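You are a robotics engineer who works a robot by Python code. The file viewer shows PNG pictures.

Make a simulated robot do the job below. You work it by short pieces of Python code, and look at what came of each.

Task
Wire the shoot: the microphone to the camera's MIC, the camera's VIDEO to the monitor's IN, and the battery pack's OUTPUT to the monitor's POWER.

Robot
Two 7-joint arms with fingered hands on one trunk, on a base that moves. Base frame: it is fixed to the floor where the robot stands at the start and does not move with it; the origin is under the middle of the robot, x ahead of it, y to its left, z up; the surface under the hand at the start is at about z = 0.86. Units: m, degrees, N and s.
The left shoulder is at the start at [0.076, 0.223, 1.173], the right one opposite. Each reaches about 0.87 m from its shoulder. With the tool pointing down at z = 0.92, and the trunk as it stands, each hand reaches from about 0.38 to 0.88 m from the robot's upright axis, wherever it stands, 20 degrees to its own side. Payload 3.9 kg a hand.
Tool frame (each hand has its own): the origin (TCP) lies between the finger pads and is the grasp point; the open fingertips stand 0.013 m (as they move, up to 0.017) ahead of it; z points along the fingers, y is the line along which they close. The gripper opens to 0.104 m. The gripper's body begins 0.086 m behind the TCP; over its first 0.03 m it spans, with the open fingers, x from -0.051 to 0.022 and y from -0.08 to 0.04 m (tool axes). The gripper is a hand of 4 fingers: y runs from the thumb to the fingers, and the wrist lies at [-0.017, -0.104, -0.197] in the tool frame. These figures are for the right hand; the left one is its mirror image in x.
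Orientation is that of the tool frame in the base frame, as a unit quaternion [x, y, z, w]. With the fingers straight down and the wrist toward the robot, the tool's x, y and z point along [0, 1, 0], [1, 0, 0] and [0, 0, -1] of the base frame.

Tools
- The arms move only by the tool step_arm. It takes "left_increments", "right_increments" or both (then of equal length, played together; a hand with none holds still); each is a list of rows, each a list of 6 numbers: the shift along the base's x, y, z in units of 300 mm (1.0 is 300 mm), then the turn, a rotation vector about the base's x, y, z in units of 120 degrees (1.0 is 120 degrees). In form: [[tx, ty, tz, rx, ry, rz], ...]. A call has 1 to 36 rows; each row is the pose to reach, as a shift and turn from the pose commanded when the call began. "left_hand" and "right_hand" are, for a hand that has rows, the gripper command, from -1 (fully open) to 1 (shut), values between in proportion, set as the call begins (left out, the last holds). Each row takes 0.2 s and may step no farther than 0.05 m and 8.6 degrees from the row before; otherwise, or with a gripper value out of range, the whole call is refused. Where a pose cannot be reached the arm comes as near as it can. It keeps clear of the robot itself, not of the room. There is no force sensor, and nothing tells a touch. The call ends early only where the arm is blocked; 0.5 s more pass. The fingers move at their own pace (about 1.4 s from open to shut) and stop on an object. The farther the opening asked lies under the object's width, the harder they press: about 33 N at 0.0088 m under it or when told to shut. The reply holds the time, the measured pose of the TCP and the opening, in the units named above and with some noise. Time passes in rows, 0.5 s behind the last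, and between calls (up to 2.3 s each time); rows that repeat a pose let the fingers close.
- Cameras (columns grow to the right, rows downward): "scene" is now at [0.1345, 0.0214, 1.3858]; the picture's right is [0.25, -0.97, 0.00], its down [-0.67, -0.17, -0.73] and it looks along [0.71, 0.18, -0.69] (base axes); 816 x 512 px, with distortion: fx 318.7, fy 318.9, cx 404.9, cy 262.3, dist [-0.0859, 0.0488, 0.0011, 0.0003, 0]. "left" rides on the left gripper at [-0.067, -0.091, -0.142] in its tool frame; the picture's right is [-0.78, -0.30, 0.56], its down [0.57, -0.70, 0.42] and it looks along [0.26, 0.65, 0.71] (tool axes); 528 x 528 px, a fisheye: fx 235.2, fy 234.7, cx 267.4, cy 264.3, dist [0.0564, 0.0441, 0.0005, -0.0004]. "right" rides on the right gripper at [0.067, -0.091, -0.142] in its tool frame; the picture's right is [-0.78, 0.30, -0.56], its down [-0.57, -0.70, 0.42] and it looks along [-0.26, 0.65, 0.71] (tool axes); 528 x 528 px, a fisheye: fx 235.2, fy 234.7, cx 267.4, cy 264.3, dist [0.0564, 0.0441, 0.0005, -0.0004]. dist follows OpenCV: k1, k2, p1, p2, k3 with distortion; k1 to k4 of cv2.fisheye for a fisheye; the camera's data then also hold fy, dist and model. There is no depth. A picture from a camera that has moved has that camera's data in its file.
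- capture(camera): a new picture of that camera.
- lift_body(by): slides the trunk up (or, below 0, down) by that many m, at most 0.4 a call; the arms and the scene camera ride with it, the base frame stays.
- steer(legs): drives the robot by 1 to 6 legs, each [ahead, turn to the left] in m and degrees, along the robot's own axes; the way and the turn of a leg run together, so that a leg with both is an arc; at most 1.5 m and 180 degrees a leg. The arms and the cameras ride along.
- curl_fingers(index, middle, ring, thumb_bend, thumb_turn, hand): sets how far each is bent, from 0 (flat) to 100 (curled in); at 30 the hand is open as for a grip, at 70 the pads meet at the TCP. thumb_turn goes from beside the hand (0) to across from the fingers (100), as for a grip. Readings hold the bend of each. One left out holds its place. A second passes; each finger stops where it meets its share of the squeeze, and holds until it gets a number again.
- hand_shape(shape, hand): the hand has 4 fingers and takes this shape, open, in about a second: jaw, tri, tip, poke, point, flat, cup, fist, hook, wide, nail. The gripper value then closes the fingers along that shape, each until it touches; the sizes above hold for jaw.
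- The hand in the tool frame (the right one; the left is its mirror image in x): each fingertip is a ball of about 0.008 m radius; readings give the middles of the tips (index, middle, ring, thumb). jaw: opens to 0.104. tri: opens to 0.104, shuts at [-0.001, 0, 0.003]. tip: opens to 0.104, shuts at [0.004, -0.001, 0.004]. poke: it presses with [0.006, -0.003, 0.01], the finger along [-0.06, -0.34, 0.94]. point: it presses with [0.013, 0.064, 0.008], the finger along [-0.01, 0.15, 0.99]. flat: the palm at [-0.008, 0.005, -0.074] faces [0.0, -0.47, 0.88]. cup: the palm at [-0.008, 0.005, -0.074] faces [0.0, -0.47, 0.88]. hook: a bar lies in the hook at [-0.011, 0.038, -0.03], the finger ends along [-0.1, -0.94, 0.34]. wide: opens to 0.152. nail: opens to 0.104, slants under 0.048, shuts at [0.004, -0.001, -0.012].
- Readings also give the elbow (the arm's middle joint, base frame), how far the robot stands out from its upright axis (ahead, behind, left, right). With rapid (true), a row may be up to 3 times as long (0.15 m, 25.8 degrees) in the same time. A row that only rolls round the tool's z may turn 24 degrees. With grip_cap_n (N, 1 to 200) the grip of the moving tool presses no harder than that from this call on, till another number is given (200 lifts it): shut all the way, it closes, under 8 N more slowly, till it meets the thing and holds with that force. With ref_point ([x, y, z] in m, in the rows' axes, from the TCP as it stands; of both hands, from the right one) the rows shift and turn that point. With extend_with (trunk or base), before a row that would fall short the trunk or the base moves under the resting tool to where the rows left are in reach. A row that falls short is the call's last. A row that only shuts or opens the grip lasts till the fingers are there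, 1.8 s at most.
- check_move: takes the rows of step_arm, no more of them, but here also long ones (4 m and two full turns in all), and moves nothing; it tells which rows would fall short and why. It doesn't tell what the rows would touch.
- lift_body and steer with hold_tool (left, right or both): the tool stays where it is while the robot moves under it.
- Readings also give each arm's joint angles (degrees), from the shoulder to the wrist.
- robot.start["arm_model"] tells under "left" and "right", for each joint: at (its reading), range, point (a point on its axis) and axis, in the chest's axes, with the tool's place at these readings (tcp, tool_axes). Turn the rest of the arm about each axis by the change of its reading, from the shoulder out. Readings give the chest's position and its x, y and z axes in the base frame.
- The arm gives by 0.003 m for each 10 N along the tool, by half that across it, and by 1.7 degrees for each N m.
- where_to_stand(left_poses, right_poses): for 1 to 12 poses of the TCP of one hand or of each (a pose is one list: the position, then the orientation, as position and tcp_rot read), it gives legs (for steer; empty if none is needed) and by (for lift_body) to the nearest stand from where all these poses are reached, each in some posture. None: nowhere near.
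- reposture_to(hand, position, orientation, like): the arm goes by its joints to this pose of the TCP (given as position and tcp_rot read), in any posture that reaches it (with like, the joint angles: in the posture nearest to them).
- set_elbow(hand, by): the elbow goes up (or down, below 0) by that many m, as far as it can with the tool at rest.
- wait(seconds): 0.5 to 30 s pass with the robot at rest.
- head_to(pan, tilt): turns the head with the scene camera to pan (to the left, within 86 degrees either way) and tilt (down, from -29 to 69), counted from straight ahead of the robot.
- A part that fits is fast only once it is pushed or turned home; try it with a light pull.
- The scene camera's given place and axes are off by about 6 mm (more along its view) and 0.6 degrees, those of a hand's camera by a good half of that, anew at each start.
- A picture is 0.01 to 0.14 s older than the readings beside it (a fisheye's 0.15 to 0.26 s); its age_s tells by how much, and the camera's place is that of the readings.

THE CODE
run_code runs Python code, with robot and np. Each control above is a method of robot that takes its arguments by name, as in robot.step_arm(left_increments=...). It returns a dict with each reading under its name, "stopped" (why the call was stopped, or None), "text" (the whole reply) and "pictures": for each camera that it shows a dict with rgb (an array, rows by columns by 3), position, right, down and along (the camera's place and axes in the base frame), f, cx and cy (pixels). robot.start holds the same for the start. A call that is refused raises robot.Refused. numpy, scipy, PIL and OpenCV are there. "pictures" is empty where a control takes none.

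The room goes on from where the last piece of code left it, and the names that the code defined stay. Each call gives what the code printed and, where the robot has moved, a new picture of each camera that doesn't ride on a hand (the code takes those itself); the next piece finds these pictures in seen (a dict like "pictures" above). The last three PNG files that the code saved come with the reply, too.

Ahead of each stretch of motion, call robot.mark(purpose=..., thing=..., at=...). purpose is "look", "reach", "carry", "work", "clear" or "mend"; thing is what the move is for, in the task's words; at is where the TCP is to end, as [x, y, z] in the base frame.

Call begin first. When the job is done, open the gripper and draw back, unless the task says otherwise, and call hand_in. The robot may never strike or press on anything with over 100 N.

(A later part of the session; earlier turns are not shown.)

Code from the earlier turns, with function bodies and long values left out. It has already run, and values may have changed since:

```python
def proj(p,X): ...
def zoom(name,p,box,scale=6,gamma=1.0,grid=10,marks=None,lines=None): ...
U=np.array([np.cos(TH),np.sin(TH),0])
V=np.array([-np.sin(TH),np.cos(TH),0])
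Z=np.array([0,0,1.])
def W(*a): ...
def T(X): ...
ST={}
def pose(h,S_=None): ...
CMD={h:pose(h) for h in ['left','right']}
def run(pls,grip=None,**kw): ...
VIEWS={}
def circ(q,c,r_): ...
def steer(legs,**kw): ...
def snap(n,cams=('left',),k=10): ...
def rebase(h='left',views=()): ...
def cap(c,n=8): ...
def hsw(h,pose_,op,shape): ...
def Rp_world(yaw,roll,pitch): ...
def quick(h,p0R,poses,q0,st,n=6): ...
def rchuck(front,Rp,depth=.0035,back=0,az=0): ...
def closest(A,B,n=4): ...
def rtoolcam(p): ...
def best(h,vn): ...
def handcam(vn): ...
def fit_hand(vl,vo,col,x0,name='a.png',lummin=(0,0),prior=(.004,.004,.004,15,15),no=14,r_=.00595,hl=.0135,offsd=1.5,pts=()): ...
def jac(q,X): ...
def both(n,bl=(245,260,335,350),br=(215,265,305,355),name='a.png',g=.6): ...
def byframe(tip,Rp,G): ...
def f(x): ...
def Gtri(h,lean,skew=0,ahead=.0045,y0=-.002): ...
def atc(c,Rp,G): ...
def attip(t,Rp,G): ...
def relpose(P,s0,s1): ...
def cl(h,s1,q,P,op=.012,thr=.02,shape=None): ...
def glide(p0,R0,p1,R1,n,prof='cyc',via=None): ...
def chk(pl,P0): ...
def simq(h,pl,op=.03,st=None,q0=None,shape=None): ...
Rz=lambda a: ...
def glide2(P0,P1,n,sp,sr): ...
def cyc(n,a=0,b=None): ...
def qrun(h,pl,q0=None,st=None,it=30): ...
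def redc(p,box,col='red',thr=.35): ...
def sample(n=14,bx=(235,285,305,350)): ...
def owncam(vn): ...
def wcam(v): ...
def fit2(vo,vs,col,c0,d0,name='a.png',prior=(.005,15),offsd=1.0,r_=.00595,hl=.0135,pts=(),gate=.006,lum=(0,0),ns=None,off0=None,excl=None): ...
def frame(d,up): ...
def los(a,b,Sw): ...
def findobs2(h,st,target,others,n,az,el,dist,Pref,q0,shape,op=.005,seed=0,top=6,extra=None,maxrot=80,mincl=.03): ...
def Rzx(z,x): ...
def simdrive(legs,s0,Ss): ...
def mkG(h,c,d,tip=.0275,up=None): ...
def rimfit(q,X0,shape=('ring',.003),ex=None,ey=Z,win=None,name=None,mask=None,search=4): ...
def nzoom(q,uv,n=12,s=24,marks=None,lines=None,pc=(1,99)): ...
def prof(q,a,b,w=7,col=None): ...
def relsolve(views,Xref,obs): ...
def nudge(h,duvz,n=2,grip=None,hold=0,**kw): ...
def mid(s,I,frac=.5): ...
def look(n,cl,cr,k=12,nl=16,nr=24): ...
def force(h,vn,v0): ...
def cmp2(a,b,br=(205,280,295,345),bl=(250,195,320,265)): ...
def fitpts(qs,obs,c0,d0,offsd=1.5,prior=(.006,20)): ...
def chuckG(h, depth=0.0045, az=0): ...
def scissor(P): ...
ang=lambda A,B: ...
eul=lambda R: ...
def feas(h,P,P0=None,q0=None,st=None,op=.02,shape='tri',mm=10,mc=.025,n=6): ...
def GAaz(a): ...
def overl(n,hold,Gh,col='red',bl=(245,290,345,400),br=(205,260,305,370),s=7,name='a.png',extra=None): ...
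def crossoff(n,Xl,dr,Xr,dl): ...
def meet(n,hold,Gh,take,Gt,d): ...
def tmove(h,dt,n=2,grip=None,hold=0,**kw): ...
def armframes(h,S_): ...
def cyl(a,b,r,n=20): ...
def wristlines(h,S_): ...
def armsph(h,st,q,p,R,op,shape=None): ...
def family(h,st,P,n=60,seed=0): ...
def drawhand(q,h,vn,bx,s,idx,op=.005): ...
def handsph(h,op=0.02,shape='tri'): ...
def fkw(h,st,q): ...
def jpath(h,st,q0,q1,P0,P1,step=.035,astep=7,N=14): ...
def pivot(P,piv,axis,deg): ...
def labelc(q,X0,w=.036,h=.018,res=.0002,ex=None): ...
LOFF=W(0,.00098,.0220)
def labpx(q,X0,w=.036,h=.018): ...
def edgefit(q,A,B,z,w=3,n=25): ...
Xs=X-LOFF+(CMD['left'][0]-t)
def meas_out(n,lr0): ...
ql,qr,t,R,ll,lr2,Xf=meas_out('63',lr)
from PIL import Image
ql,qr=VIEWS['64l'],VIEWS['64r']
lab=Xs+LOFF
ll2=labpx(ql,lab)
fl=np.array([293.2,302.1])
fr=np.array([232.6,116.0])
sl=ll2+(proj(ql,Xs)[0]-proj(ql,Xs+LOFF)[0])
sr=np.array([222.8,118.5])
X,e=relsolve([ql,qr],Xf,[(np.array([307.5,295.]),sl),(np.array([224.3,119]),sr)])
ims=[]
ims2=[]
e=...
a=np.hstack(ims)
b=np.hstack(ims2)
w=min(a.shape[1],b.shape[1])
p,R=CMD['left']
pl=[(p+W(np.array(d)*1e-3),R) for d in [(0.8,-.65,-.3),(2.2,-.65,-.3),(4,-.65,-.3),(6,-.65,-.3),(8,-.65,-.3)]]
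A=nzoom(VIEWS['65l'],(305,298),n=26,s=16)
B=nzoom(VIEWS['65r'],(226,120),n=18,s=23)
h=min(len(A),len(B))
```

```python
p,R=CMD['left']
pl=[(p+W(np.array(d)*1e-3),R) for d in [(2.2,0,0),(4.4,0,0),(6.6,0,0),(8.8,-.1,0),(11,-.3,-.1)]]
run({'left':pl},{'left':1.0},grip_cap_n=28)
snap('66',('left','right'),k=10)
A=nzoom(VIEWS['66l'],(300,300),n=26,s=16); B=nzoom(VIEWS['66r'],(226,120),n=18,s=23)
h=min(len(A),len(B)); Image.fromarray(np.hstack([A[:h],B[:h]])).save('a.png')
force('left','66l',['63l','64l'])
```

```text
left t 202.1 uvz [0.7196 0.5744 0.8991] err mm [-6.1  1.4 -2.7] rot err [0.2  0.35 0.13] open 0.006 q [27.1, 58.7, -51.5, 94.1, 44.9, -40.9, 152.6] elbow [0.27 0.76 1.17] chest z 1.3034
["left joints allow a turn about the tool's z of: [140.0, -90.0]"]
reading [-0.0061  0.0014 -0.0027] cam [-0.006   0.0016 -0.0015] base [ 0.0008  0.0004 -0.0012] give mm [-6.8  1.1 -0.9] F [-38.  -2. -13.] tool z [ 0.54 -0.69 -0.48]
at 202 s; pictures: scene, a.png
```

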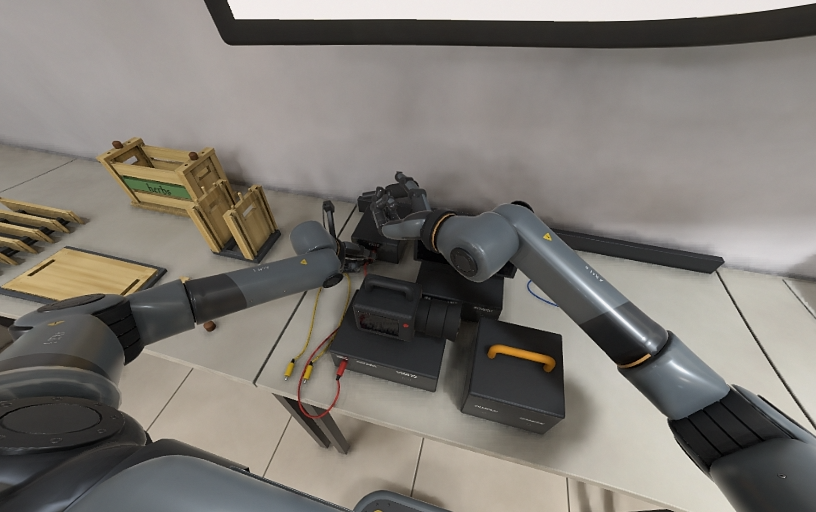

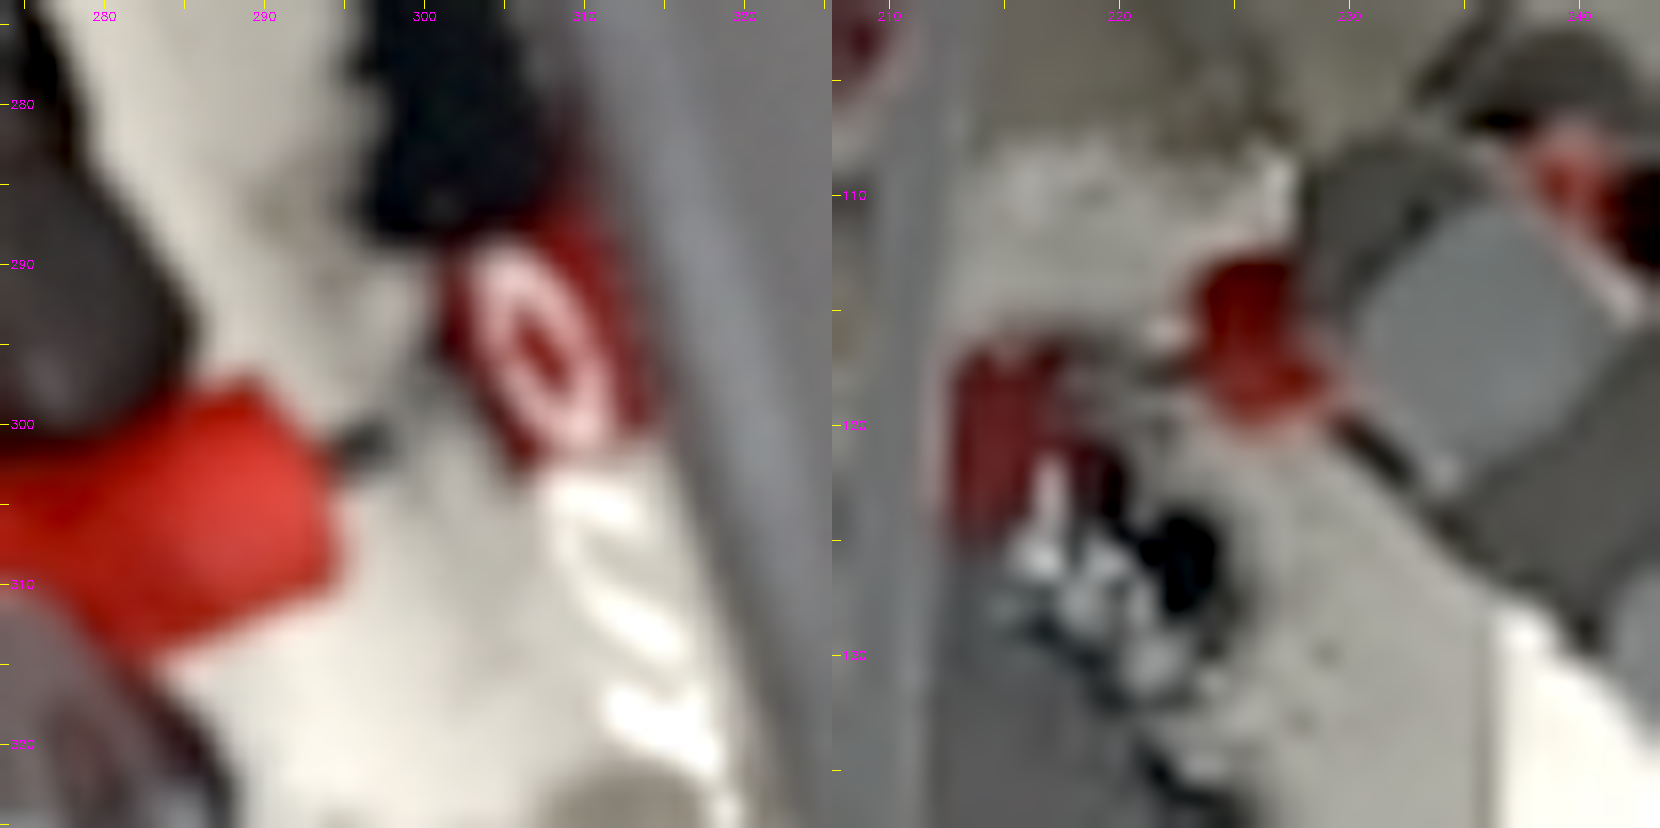

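```python
snap('66',('scene',),k=8)
a=VIEWS['61s'];b=VIEWS['66s']
A=zoom(None,a,(340,190,430,280),9,.5);B=zoom(None,b,(340,190,430,280),9,.5)
Image.fromarray(np.hstack([A,B])).save('a.png')
A=nzoom(VIEWS['64l'],(285,305),n=35,s=12); B=nzoom(VIEWS['66l'],(285,305),n=35,s=12)
Image.fromarray(np.hstack([A,B])).save('b.png')
for k in VIEWS:
    v=VIEWS[k]
    if k[-1]=='r' and 'CMD' in v and k[:-1].isdigit() and 40<=int(k[:-1])<=53:
        t,R=pose('right',v['ST']);print(k,v['ST']['time_s'],T(v['CMD']['right'][0]).round(4),(T(t-v['CMD']['right'][0])*1e3).round(1),T(R[:,2]).round(2),v['ST']['right_opening'])
```

```text
40r 150.1 [0.3994 0.5292 0.9021] [-0.3 -0.9  0.4] [ 0.66  0.53 -0.53] 0.0054
41r 151.7 [0.4119 0.5292 0.9021] [-6.3  0.4  0.4] [ 0.65  0.54 -0.53] 0.0054
42r 152.6 [0.4124 0.5314 0.9015] [-5.9 -2.4  1.9] [ 0.66  0.53 -0.54] 0.005
43r 153.5 [0.4154 0.5321 0.9008] [-6.8 -3.5  1.2] [ 0.66  0.53 -0.53] 0.0039
44r 154.2 [0.4184 0.5325 0.9004] [-9.3 -2.4  1.6] [ 0.66  0.53 -0.53] 0.0039
45r 155.1 [0.4078 0.5304 0.9022] [ 1.5 -0.7  0.1] [ 0.66  0.53 -0.53] 0.0033
46r 159.4 [0.4024 0.5661 1.1105] [ 0.3  0.8 -0.5] [ 0.64  0.61 -0.47] 0.0243
47r 161.0 [0.4175 0.5885 1.0982] [ 0.  -0.6  0.6] [ 0.63  0.61 -0.47] 0.0243
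48r 162.0 [0.4254 0.5932 1.0947] [0.2 0.  0.3] [ 0.63  0.61 -0.47] 0.0243
49r 163.5 [0.4252 0.5943 1.0954] [-0.5 -1.5 -0.6] [ 0.63  0.61 -0.47] 0.0038
50r 166.6 [0.4267 0.5957 1.0935] [ 0.3 -2.2 -1.1] [ 0.64  0.61 -0.47] 0.0023
51r 168.6 [0.4267 0.5957 1.0935] [-0.4 -0.5 -0.3] [ 0.63  0.61 -0.48] 0.0015
52r 171.5 [0.4267 0.5957 1.0935] [ 0.3 -0.6 -0.1] [ 0.63  0.61 -0.47] 0.0018
53r 174.7 [0.4271 0.5896 1.0977] [-0.9 -2.3  0.3] [-0.03  0.79 -0.62] 0.0024
at 202 s; pictures: a.png, b.png
```

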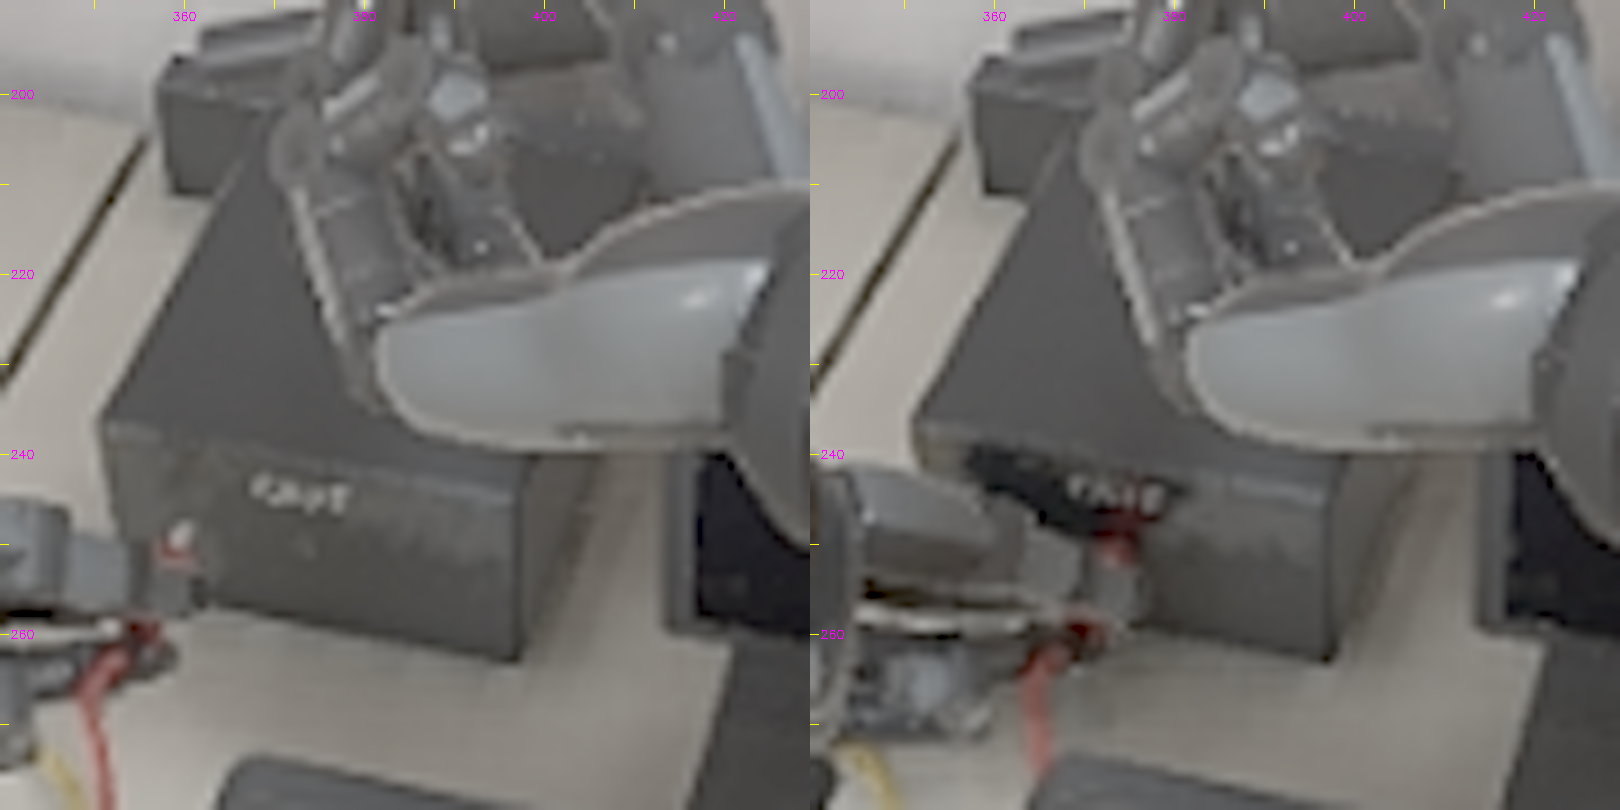

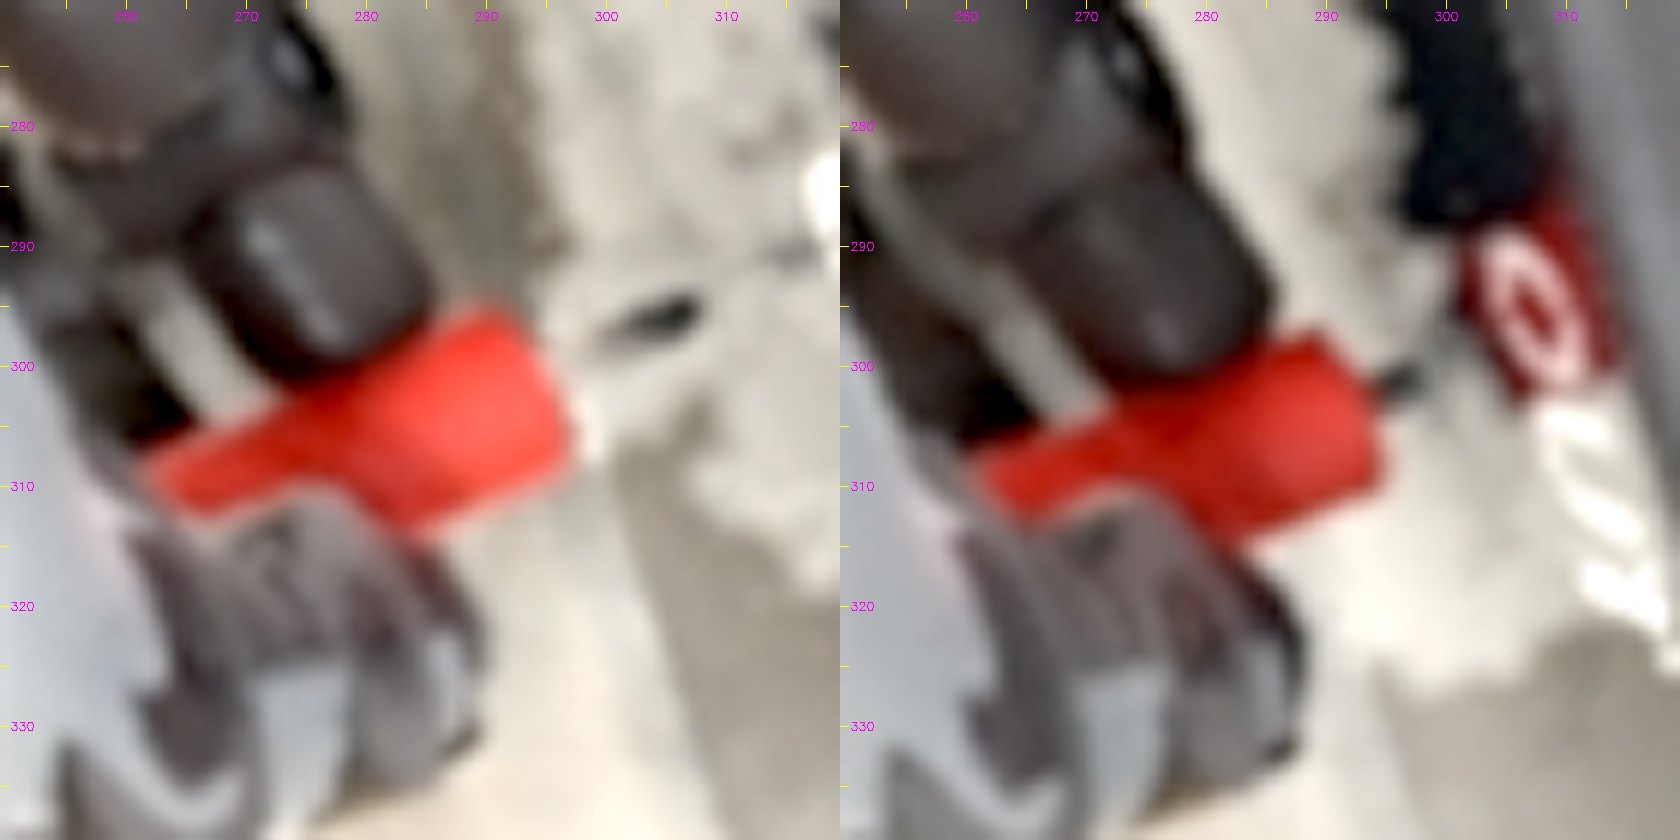

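```python
p,R=CMD['left'];P66=p.copy()
pl=[(p+W(np.array(d)*1e-3),R) for d in [(1,-1.5,-.6),(3,-2.2,-1.0),(5,-2.6,-1.3),(7,-3.0,-1.5)]]
run({'left':pl},{'left':1.0},grip_cap_n=30)
snap('67',('left','right'),k=10)
A=nzoom(VIEWS['67l'],(295,303),n=26,s=16); B=nzoom(VIEWS['67r'],(224,120),n=18,s=23)
h=min(len(A),len(B)); Image.fromarray(np.hstack([A[:h],B[:h]])).save('a.png')
force('left','67l',['63l','64l'])
```

```text
left t 203.4 uvz [0.7241 0.5754 0.8996] err mm [-8.6  5.3 -0.7] rot err [0.42 0.52 0.14] open 0.0059 q [27.9, 57.7, -51.7, 92.7, 45.1, -41.3, 152.2] elbow [0.28 0.76 1.17] chest z 1.3029
["left joints allow a turn about the tool's z of: [130.0, -90.0]"]
reading [-0.0086  0.0053 -0.0007] cam [-0.0081  0.0044 -0.0009] base [ 0.0008  0.0004 -0.0012] give mm [-9.1  4.5  0.4] F [-46.  11. -11.] tool z [ 0.54 -0.69 -0.48]
at 203 s; pictures: scene, a.png
```

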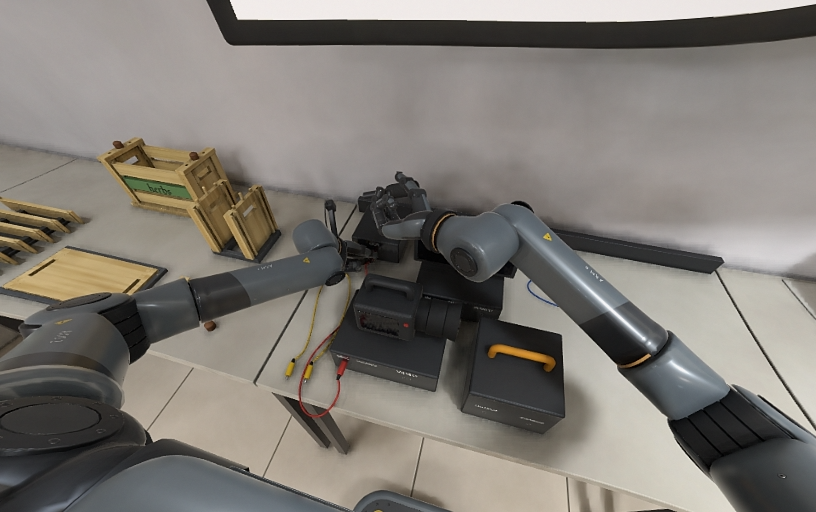

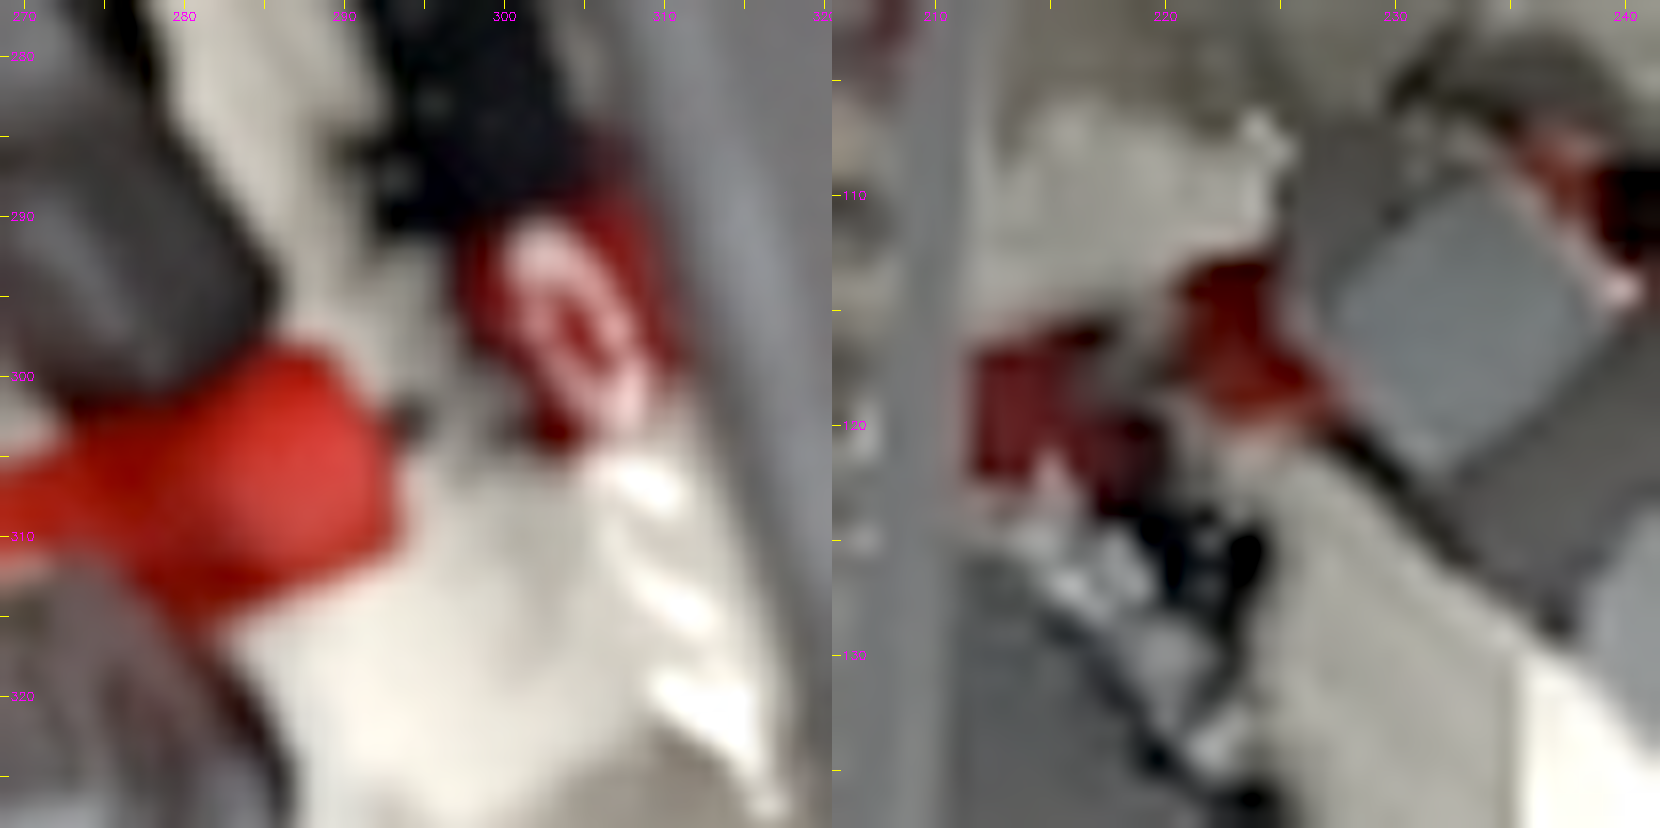

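```python
ims=[];ims2=[]
for k,f in [('64',(232.6,116)),('65',(229,116)),('66',(224.5,116.3)),('67',(222.3,116.5))]:
    q=VIEWS[k+'r'];J=proj(q,Xf+.001*U)[0]-proj(q,Xf)[0];f=np.array(f)
    ims.append(nzoom(q,(232,115),n=22,s=9,marks=[f+J*t for t in(-30,-20,-10,0,10,20)]))
for k in ['40','41','43','44']:
    q=VIEWS[k+'r'];ims2.append(nzoom(q,(240,305),n=33,s=6))
a=np.hstack(ims);b=np.hstack(ims2);w=min(a.shape[1],b.shape[1])
Image.fromarray(np.vstack([a[:,:w],b[:,:w]])).save('a.png')
```

```text
at 203 s; pictures: a.png
```

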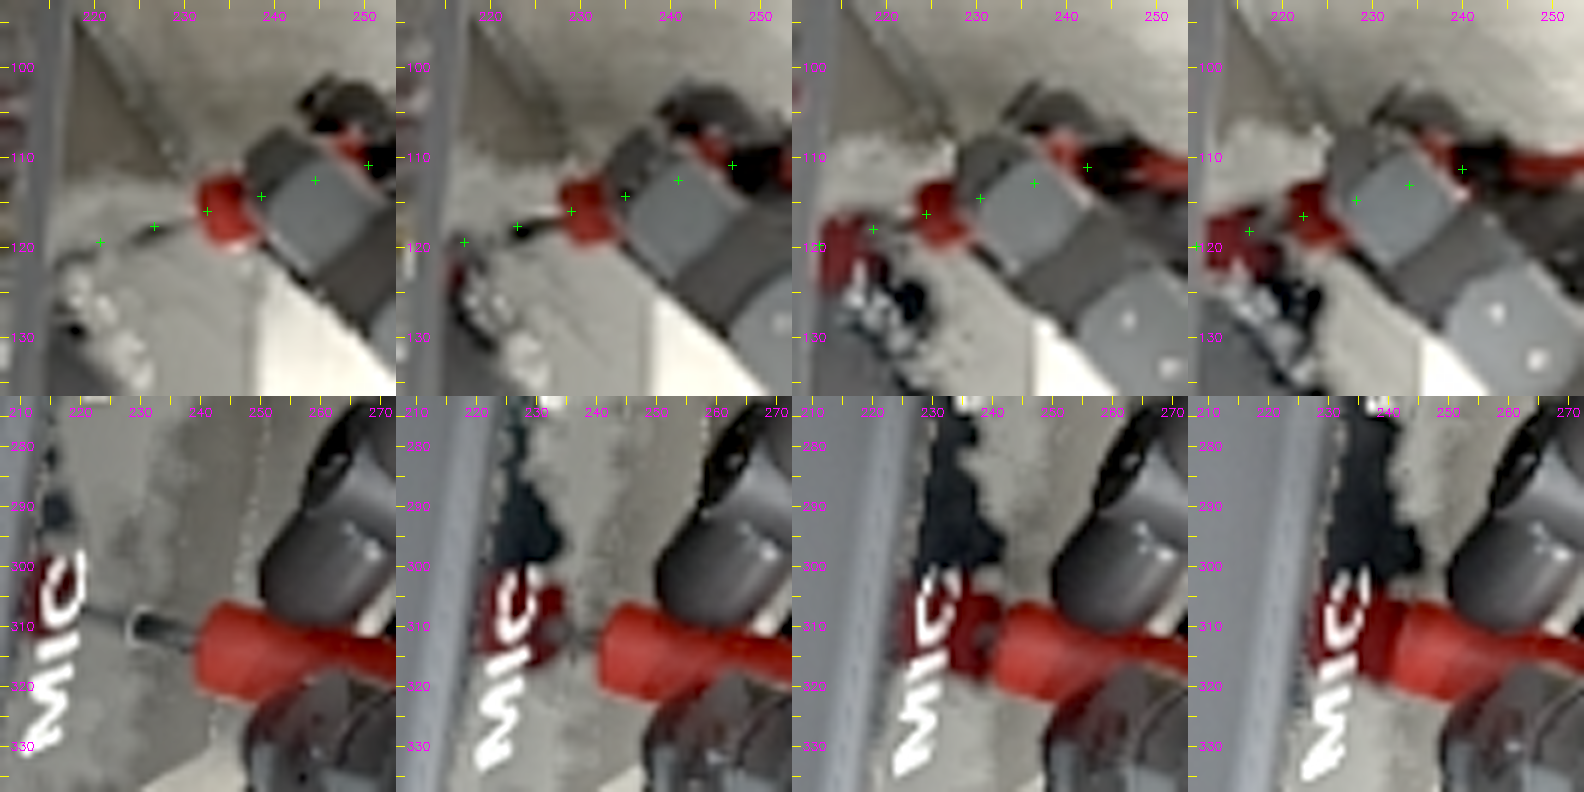

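```python
from scipy.spatial.transform import Rotation as Rot
p,R=CMD['left'];print(T(R[:,1]).round(2),T(R[:,0]).round(2))
lat=W(np.array([0,.5,-.87]));ax=np.cross(U,lat);ax/=np.linalg.norm(ax)
pl=[(p+W(np.array([0.0003,0.0003,-0.0001]))*i/3,Rot.from_rotvec(ax*np.radians(5*i/3)).as_matrix()@R) for i in (1,2,3,3)]
print(T(pl[-1][1]@R.T@U))
run({'left':pl})
snap('68',('left','right'),k=10)
A=nzoom(VIEWS['68l'],(292,303),n=26,s=16); B=nzoom(VIEWS['68r'],(224,120),n=18,s=23)
h=min(len(A),len(B)); Image.fromarray(np.hstack([A[:h],B[:h]])).save('a.png')
force('left','68l',['63l','64l'])
```

```text
[ 0.17  0.64 -0.75] [-0.82 -0.33 -0.46]
[ 0.9961947   0.0434283  -0.07556524]
left t 204.4 uvz [0.7248 0.5734 0.8998] err mm [-8.2  3.  -0.4] rot err [0.3  0.36 0.14] open 0.0061 q [29.9, 57.3, -51.7, 92.6, 48.5, -46.6, 153.2] elbow [0.29 0.76 1.17] chest z 1.3045
["left joints allow a turn about the tool's z of: [140.0, -90.0]"]
reading [-0.0082  0.003  -0.0004] cam [-0.0085  0.0031 -0.0011] base [ 0.0008  0.0004 -0.0012] give mm [-9.1  2.7  0.4] F [-48.   3.  -9.] tool z [ 0.53 -0.67 -0.52]
at 204 s; pictures: scene, a.png
```

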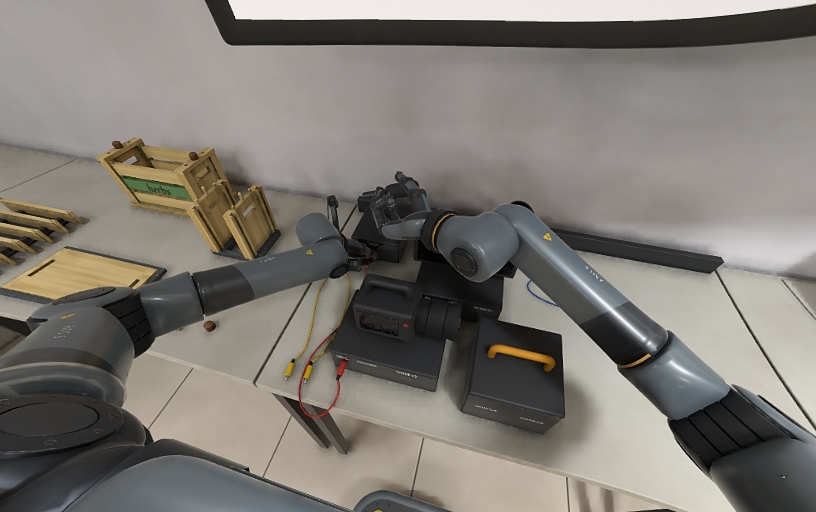

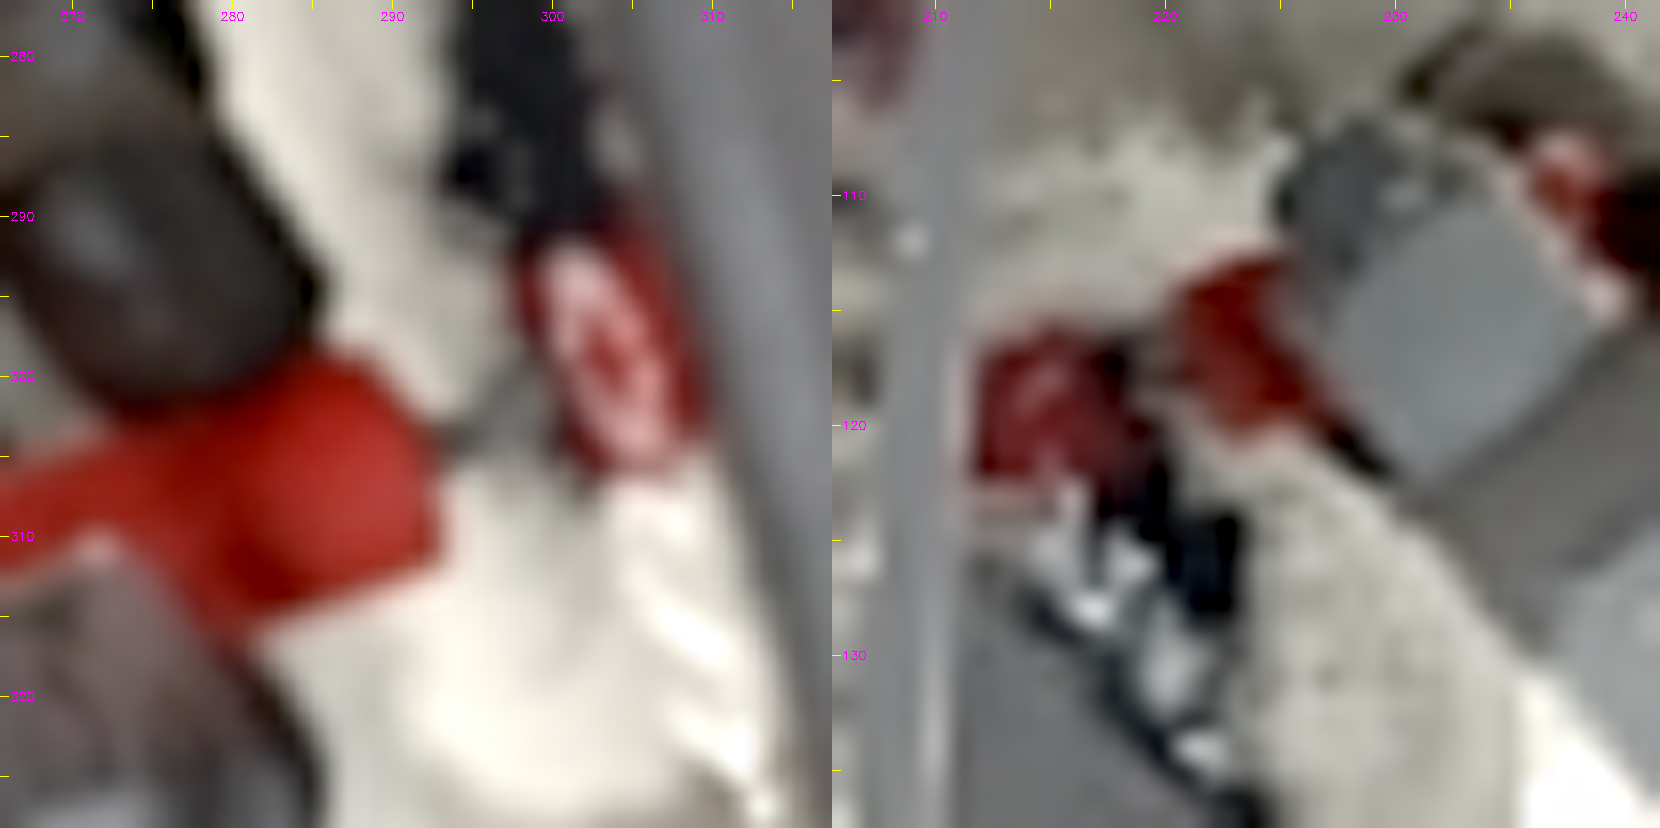

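```python
for k in ['64','65','66','67','68']:
    q=VIEWS[k+'l'];t,R=best('left',k+'l');c=t+R@np.array([-0.002,0.002,0.008])
    J=np.array([proj(q,c+.001*e)[0]-proj(q,c)[0] for e in(U,V,Z)]).T
    print(k,J.round(2).tolist(),np.degrees(np.arctan2(J[1,0],J[0,0])).round(1),T((c-q['position'])/np.linalg.norm(c-q['position'])).round(2))
def redness(q):
    a=q['rgbf'];return a[...,0]-(a[...,1]+a[...,2])/2
from scipy.ndimage import map_coordinates
for k in ['64','65','66','67','68']:
    q=VIEWS[k+'l'];Rn=redness(q)/(q['rgbf'][...,0]+10)
    lo=[];up=[]
    for x in np.arange(283,291.1,1):
        ys=np.arange(305,320,.1);v=map_coordinates(Rn,[ys,np.full_like(ys,x)],order=1);i=np.where(v>.38)[0];lo.append(ys[i[-1]] if len(i) else np.nan)
    for x in np.arange(265,272.1,1):
        ys=np.arange(298,312,.1);v=map_coordinates(Rn,[ys,np.full_like(ys,x)],order=1);i=np.where(v>.38)[0];up.append(ys[i[0]] if len(i) else np.nan)
    print(k,np.round(lo,1),np.round(up,1))
```

```text
64 [[1.12, -0.4, 0.44], [-0.51, -1.11, 0.31]] -24.8 [ 0.23 -0.36 -0.91]
65 [[1.11, -0.4, 0.44], [-0.52, -1.11, 0.31]] -24.9 [ 0.23 -0.36 -0.91]
66 [[1.11, -0.39, 0.44], [-0.51, -1.1, 0.3]] -24.8 [ 0.23 -0.36 -0.91]
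67 [[1.11, -0.39, 0.44], [-0.51, -1.11, 0.3]] -24.5 [ 0.24 -0.35 -0.9 ]
68 [[1.15, -0.34, 0.36], [-0.44, -1.13, 0.34]] -20.8 [ 0.19 -0.35 -0.92]
64 [314.5 314.7 314.3 313.5 312.8 312.4 312.  311.6 311.2] [305.  305.5 305.7 305.6 305.3 304.8 304.3 303.6]
65 [314.7 314.7 314.1 313.5 312.9 312.4 312.  311.6 311.2] [304.8 304.9 305.1 305.  304.8 304.4 303.7 303.1]
66 [315.4 314.6 314.1 313.7 313.3 312.8 312.4 311.9 311.5] [304.6 304.8 305.1 305.2 305.  304.6 304.1 302.6]
67 [315.2 314.7 314.3 313.9 313.5 313.2 312.8 312.4 311.9] [305.4 305.6 305.7 305.6 305.4 305.1 304.7 304.1]
68 [315.2 314.8 314.5 314.1 313.8 313.5 313.1 312.7 312.3] [305.2 305.2 305.3 305.1 304.9 304.5 304.1 303.2]
at 204 s; pictures: none, as the robot has not moved
```

```python
p,R=CMD['left']
pl=[(p+W(np.array(d)*1e-3),R) for d in [(0,.4,1.2),(0,.8,2.4),(0,1.0,3.0),(0,.9,2.6)]]
run({'left':pl})
snap('69',('left','right'),k=10)
A=nzoom(VIEWS['69l'],(292,303),n=26,s=16); B=nzoom(VIEWS['69r'],(226,118),n=18,s=23)
h=min(len(A),len(B)); Image.fromarray(np.hstack([A[:h],B[:h]])).save('a.png')
force('left','69l',['63l','64l'])
```

```text
left t 205.3 uvz [0.7279 0.5743 0.9025] err mm [-5.1  3.  -0.3] rot err [0.26 0.4  0.24] open 0.0061 q [30.2, 57.2, -51.6, 92.3, 48.8, -46.7, 152.9] elbow [0.29 0.76 1.17] chest z 1.303
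["left joints allow a turn about the tool's z of: [140.0, -90.0]"]
reading [-0.0051  0.003  -0.0003] cam [-0.0049  0.0015 -0.0026] base [ 0.0008  0.0004 -0.0012] give mm [-5.8  1.9 -0.3] F [-31.   3.  -9.] tool z [ 0.53 -0.67 -0.52]
at 205 s; pictures: scene, a.png
```

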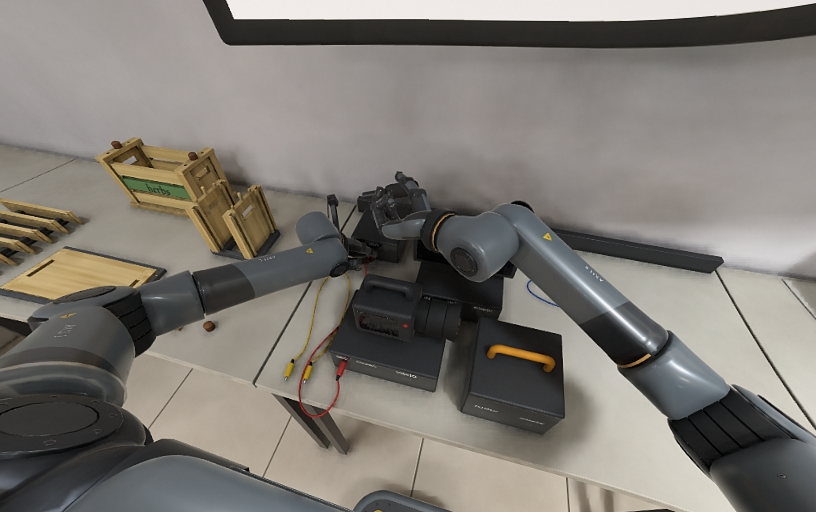

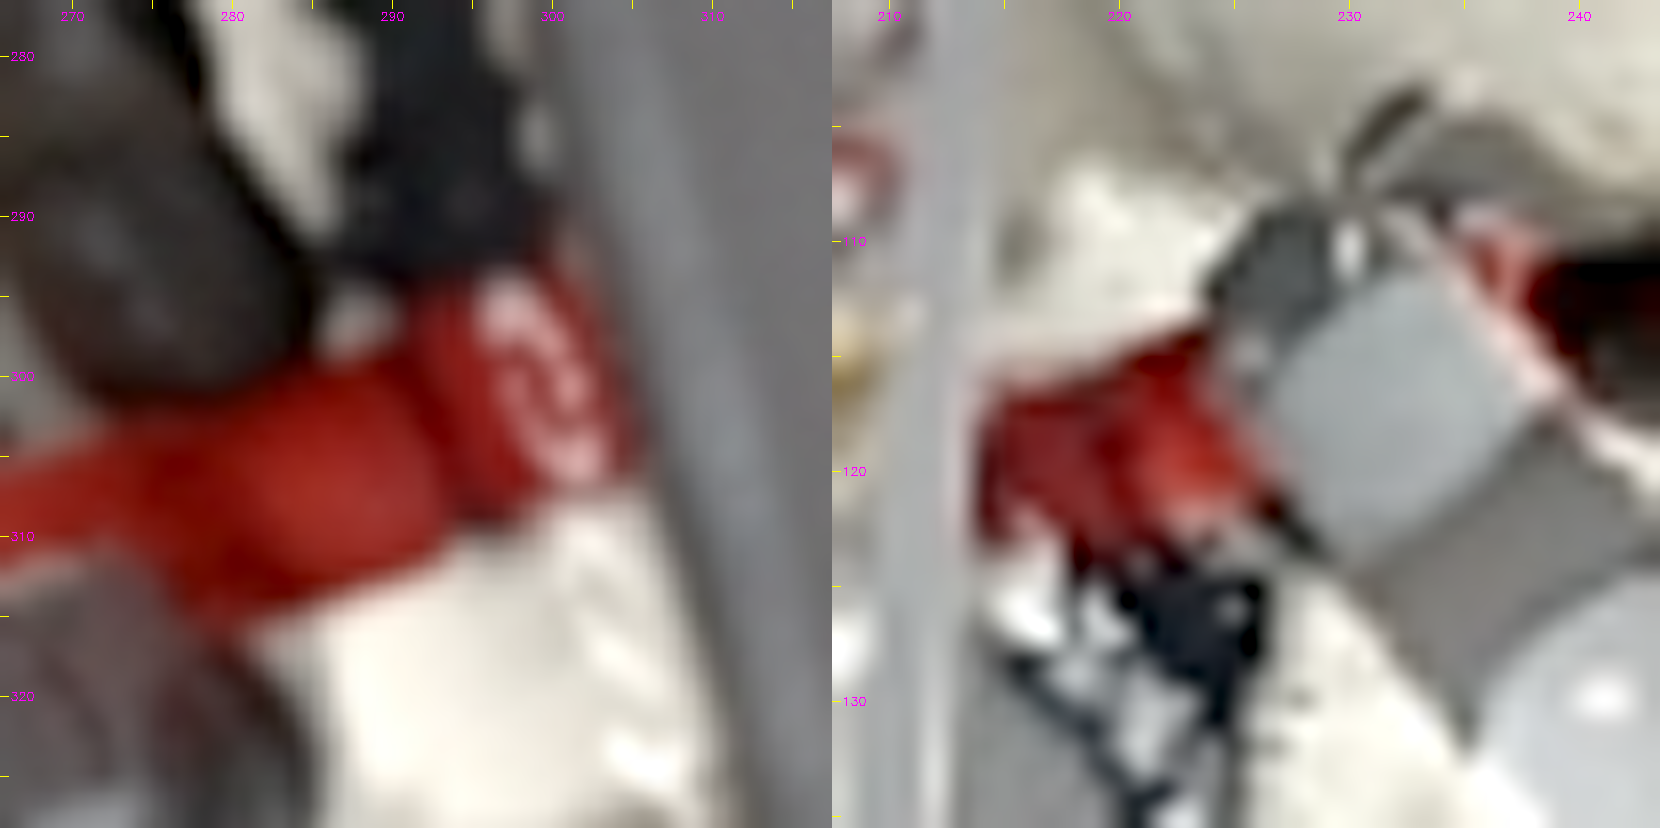

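```python
p,R=CMD['left']
run({'left':[(p+W(np.array(d)*1e-3),R) for d in [(1.3,-.3,0),(2.5,-.6,0)]]})
snap('70',('left','right'),k=8)
force('left','70l',['63l','64l'])
t,_=best('left','70l');print(T(t))
A=nzoom(VIEWS['70l'],(292,303),n=26,s=16); B=nzoom(VIEWS['70r'],(226,118),n=18,s=23)
h=min(len(A),len(B)); Image.fromarray(np.hstack([A[:h],B[:h]])).save('a.png')
```

```text
left t 206.0 uvz [0.7281 0.5744 0.9024] err mm [-7.4  3.8 -0.4] rot err [0.2  0.54 0.29] open 0.0061 q [30.4, 57.0, -51.6, 91.9, 49.2, -46.8, 152.6] elbow [0.29 0.76 1.17] chest z 1.3026
["left joints allow a turn about the tool's z of: [140.0, -90.0]"]
reading [-0.0074  0.0038 -0.0004] cam [-0.0088  0.0043 -0.0022] base [ 0.0008  0.0004 -0.0012] give mm [-8.9  3.6 -0.1] F [-47.   8. -13.] tool z [ 0.53 -0.67 -0.52]
[0.73009083 0.57333416 0.90193956]
at 206 s; pictures: scene, a.png
```

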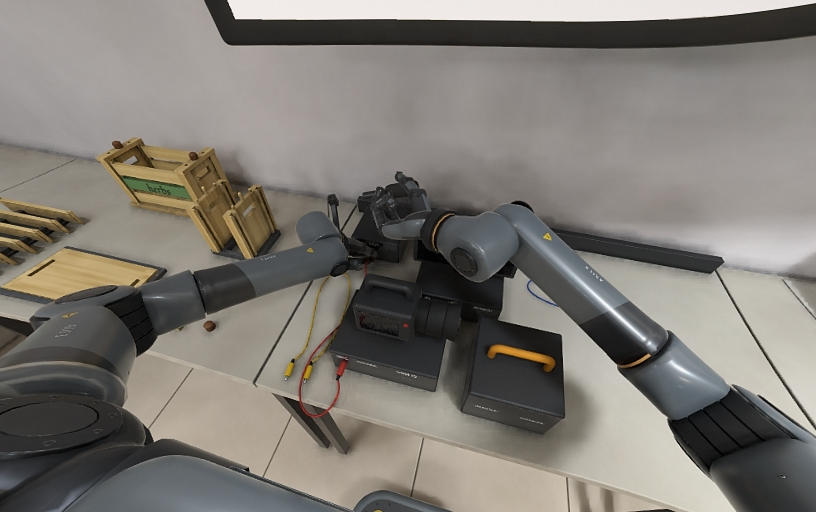

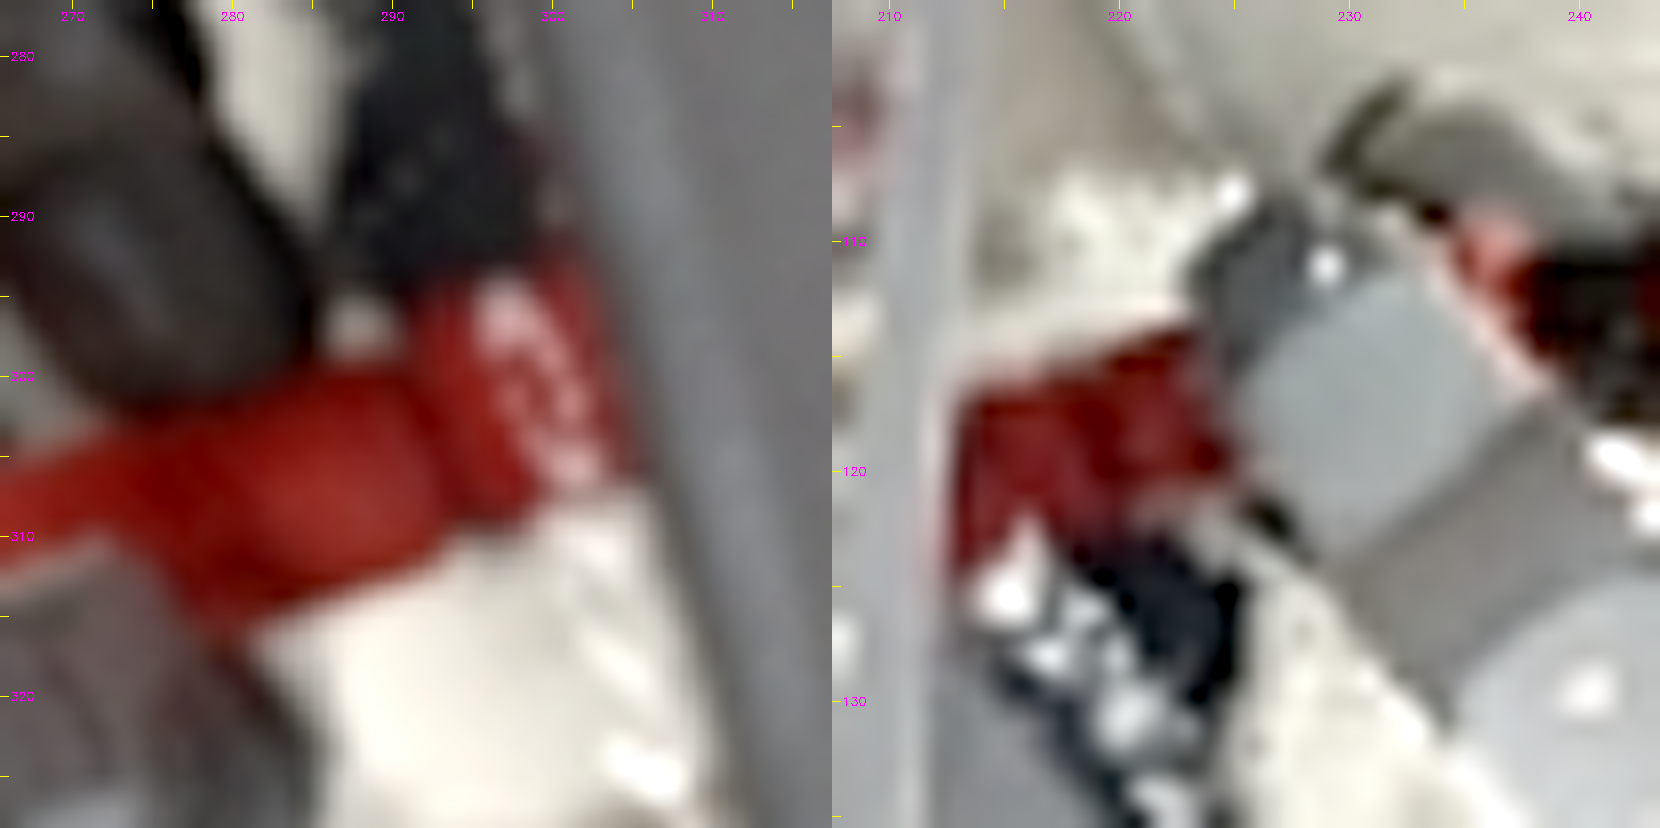

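```python
p,R=CMD['left']
nudge('left',(-11,3.2,.6),3)
snap('71',('left','right'),k=8)
force('left','71l',['63l','64l'])
A=nzoom(VIEWS['71l'],(292,303),n=26,s=16); B=nzoom(VIEWS['71r'],(226,118),n=18,s=23)
h=min(len(A),len(B)); Image.fromarray(np.hstack([A[:h],B[:h]])).save('a.png')
```

```text
left t 207.1 uvz [0.7272 0.5738 0.9022] err mm [ 2.7 -0.1 -1.2] rot err [-0.   -0.01  0.06] open 0.0058 q [29.2, 57.9, -51.0, 93.6, 48.2, -46.4, 153.4] elbow [0.28 0.76 1.17] chest z 1.3023
["left joints allow a turn about the tool's z of: [150.0, -90.0]"]
reading [ 0.0027 -0.0001 -0.0012] cam [ 0.0026  0.0013 -0.0016] base [ 0.0008  0.0004 -0.0012] give mm [ 1.9  0.2 -0.2] F [11.  4.  0.] tool z [ 0.53 -0.67 -0.51]
at 207 s; pictures: scene, a.png
```

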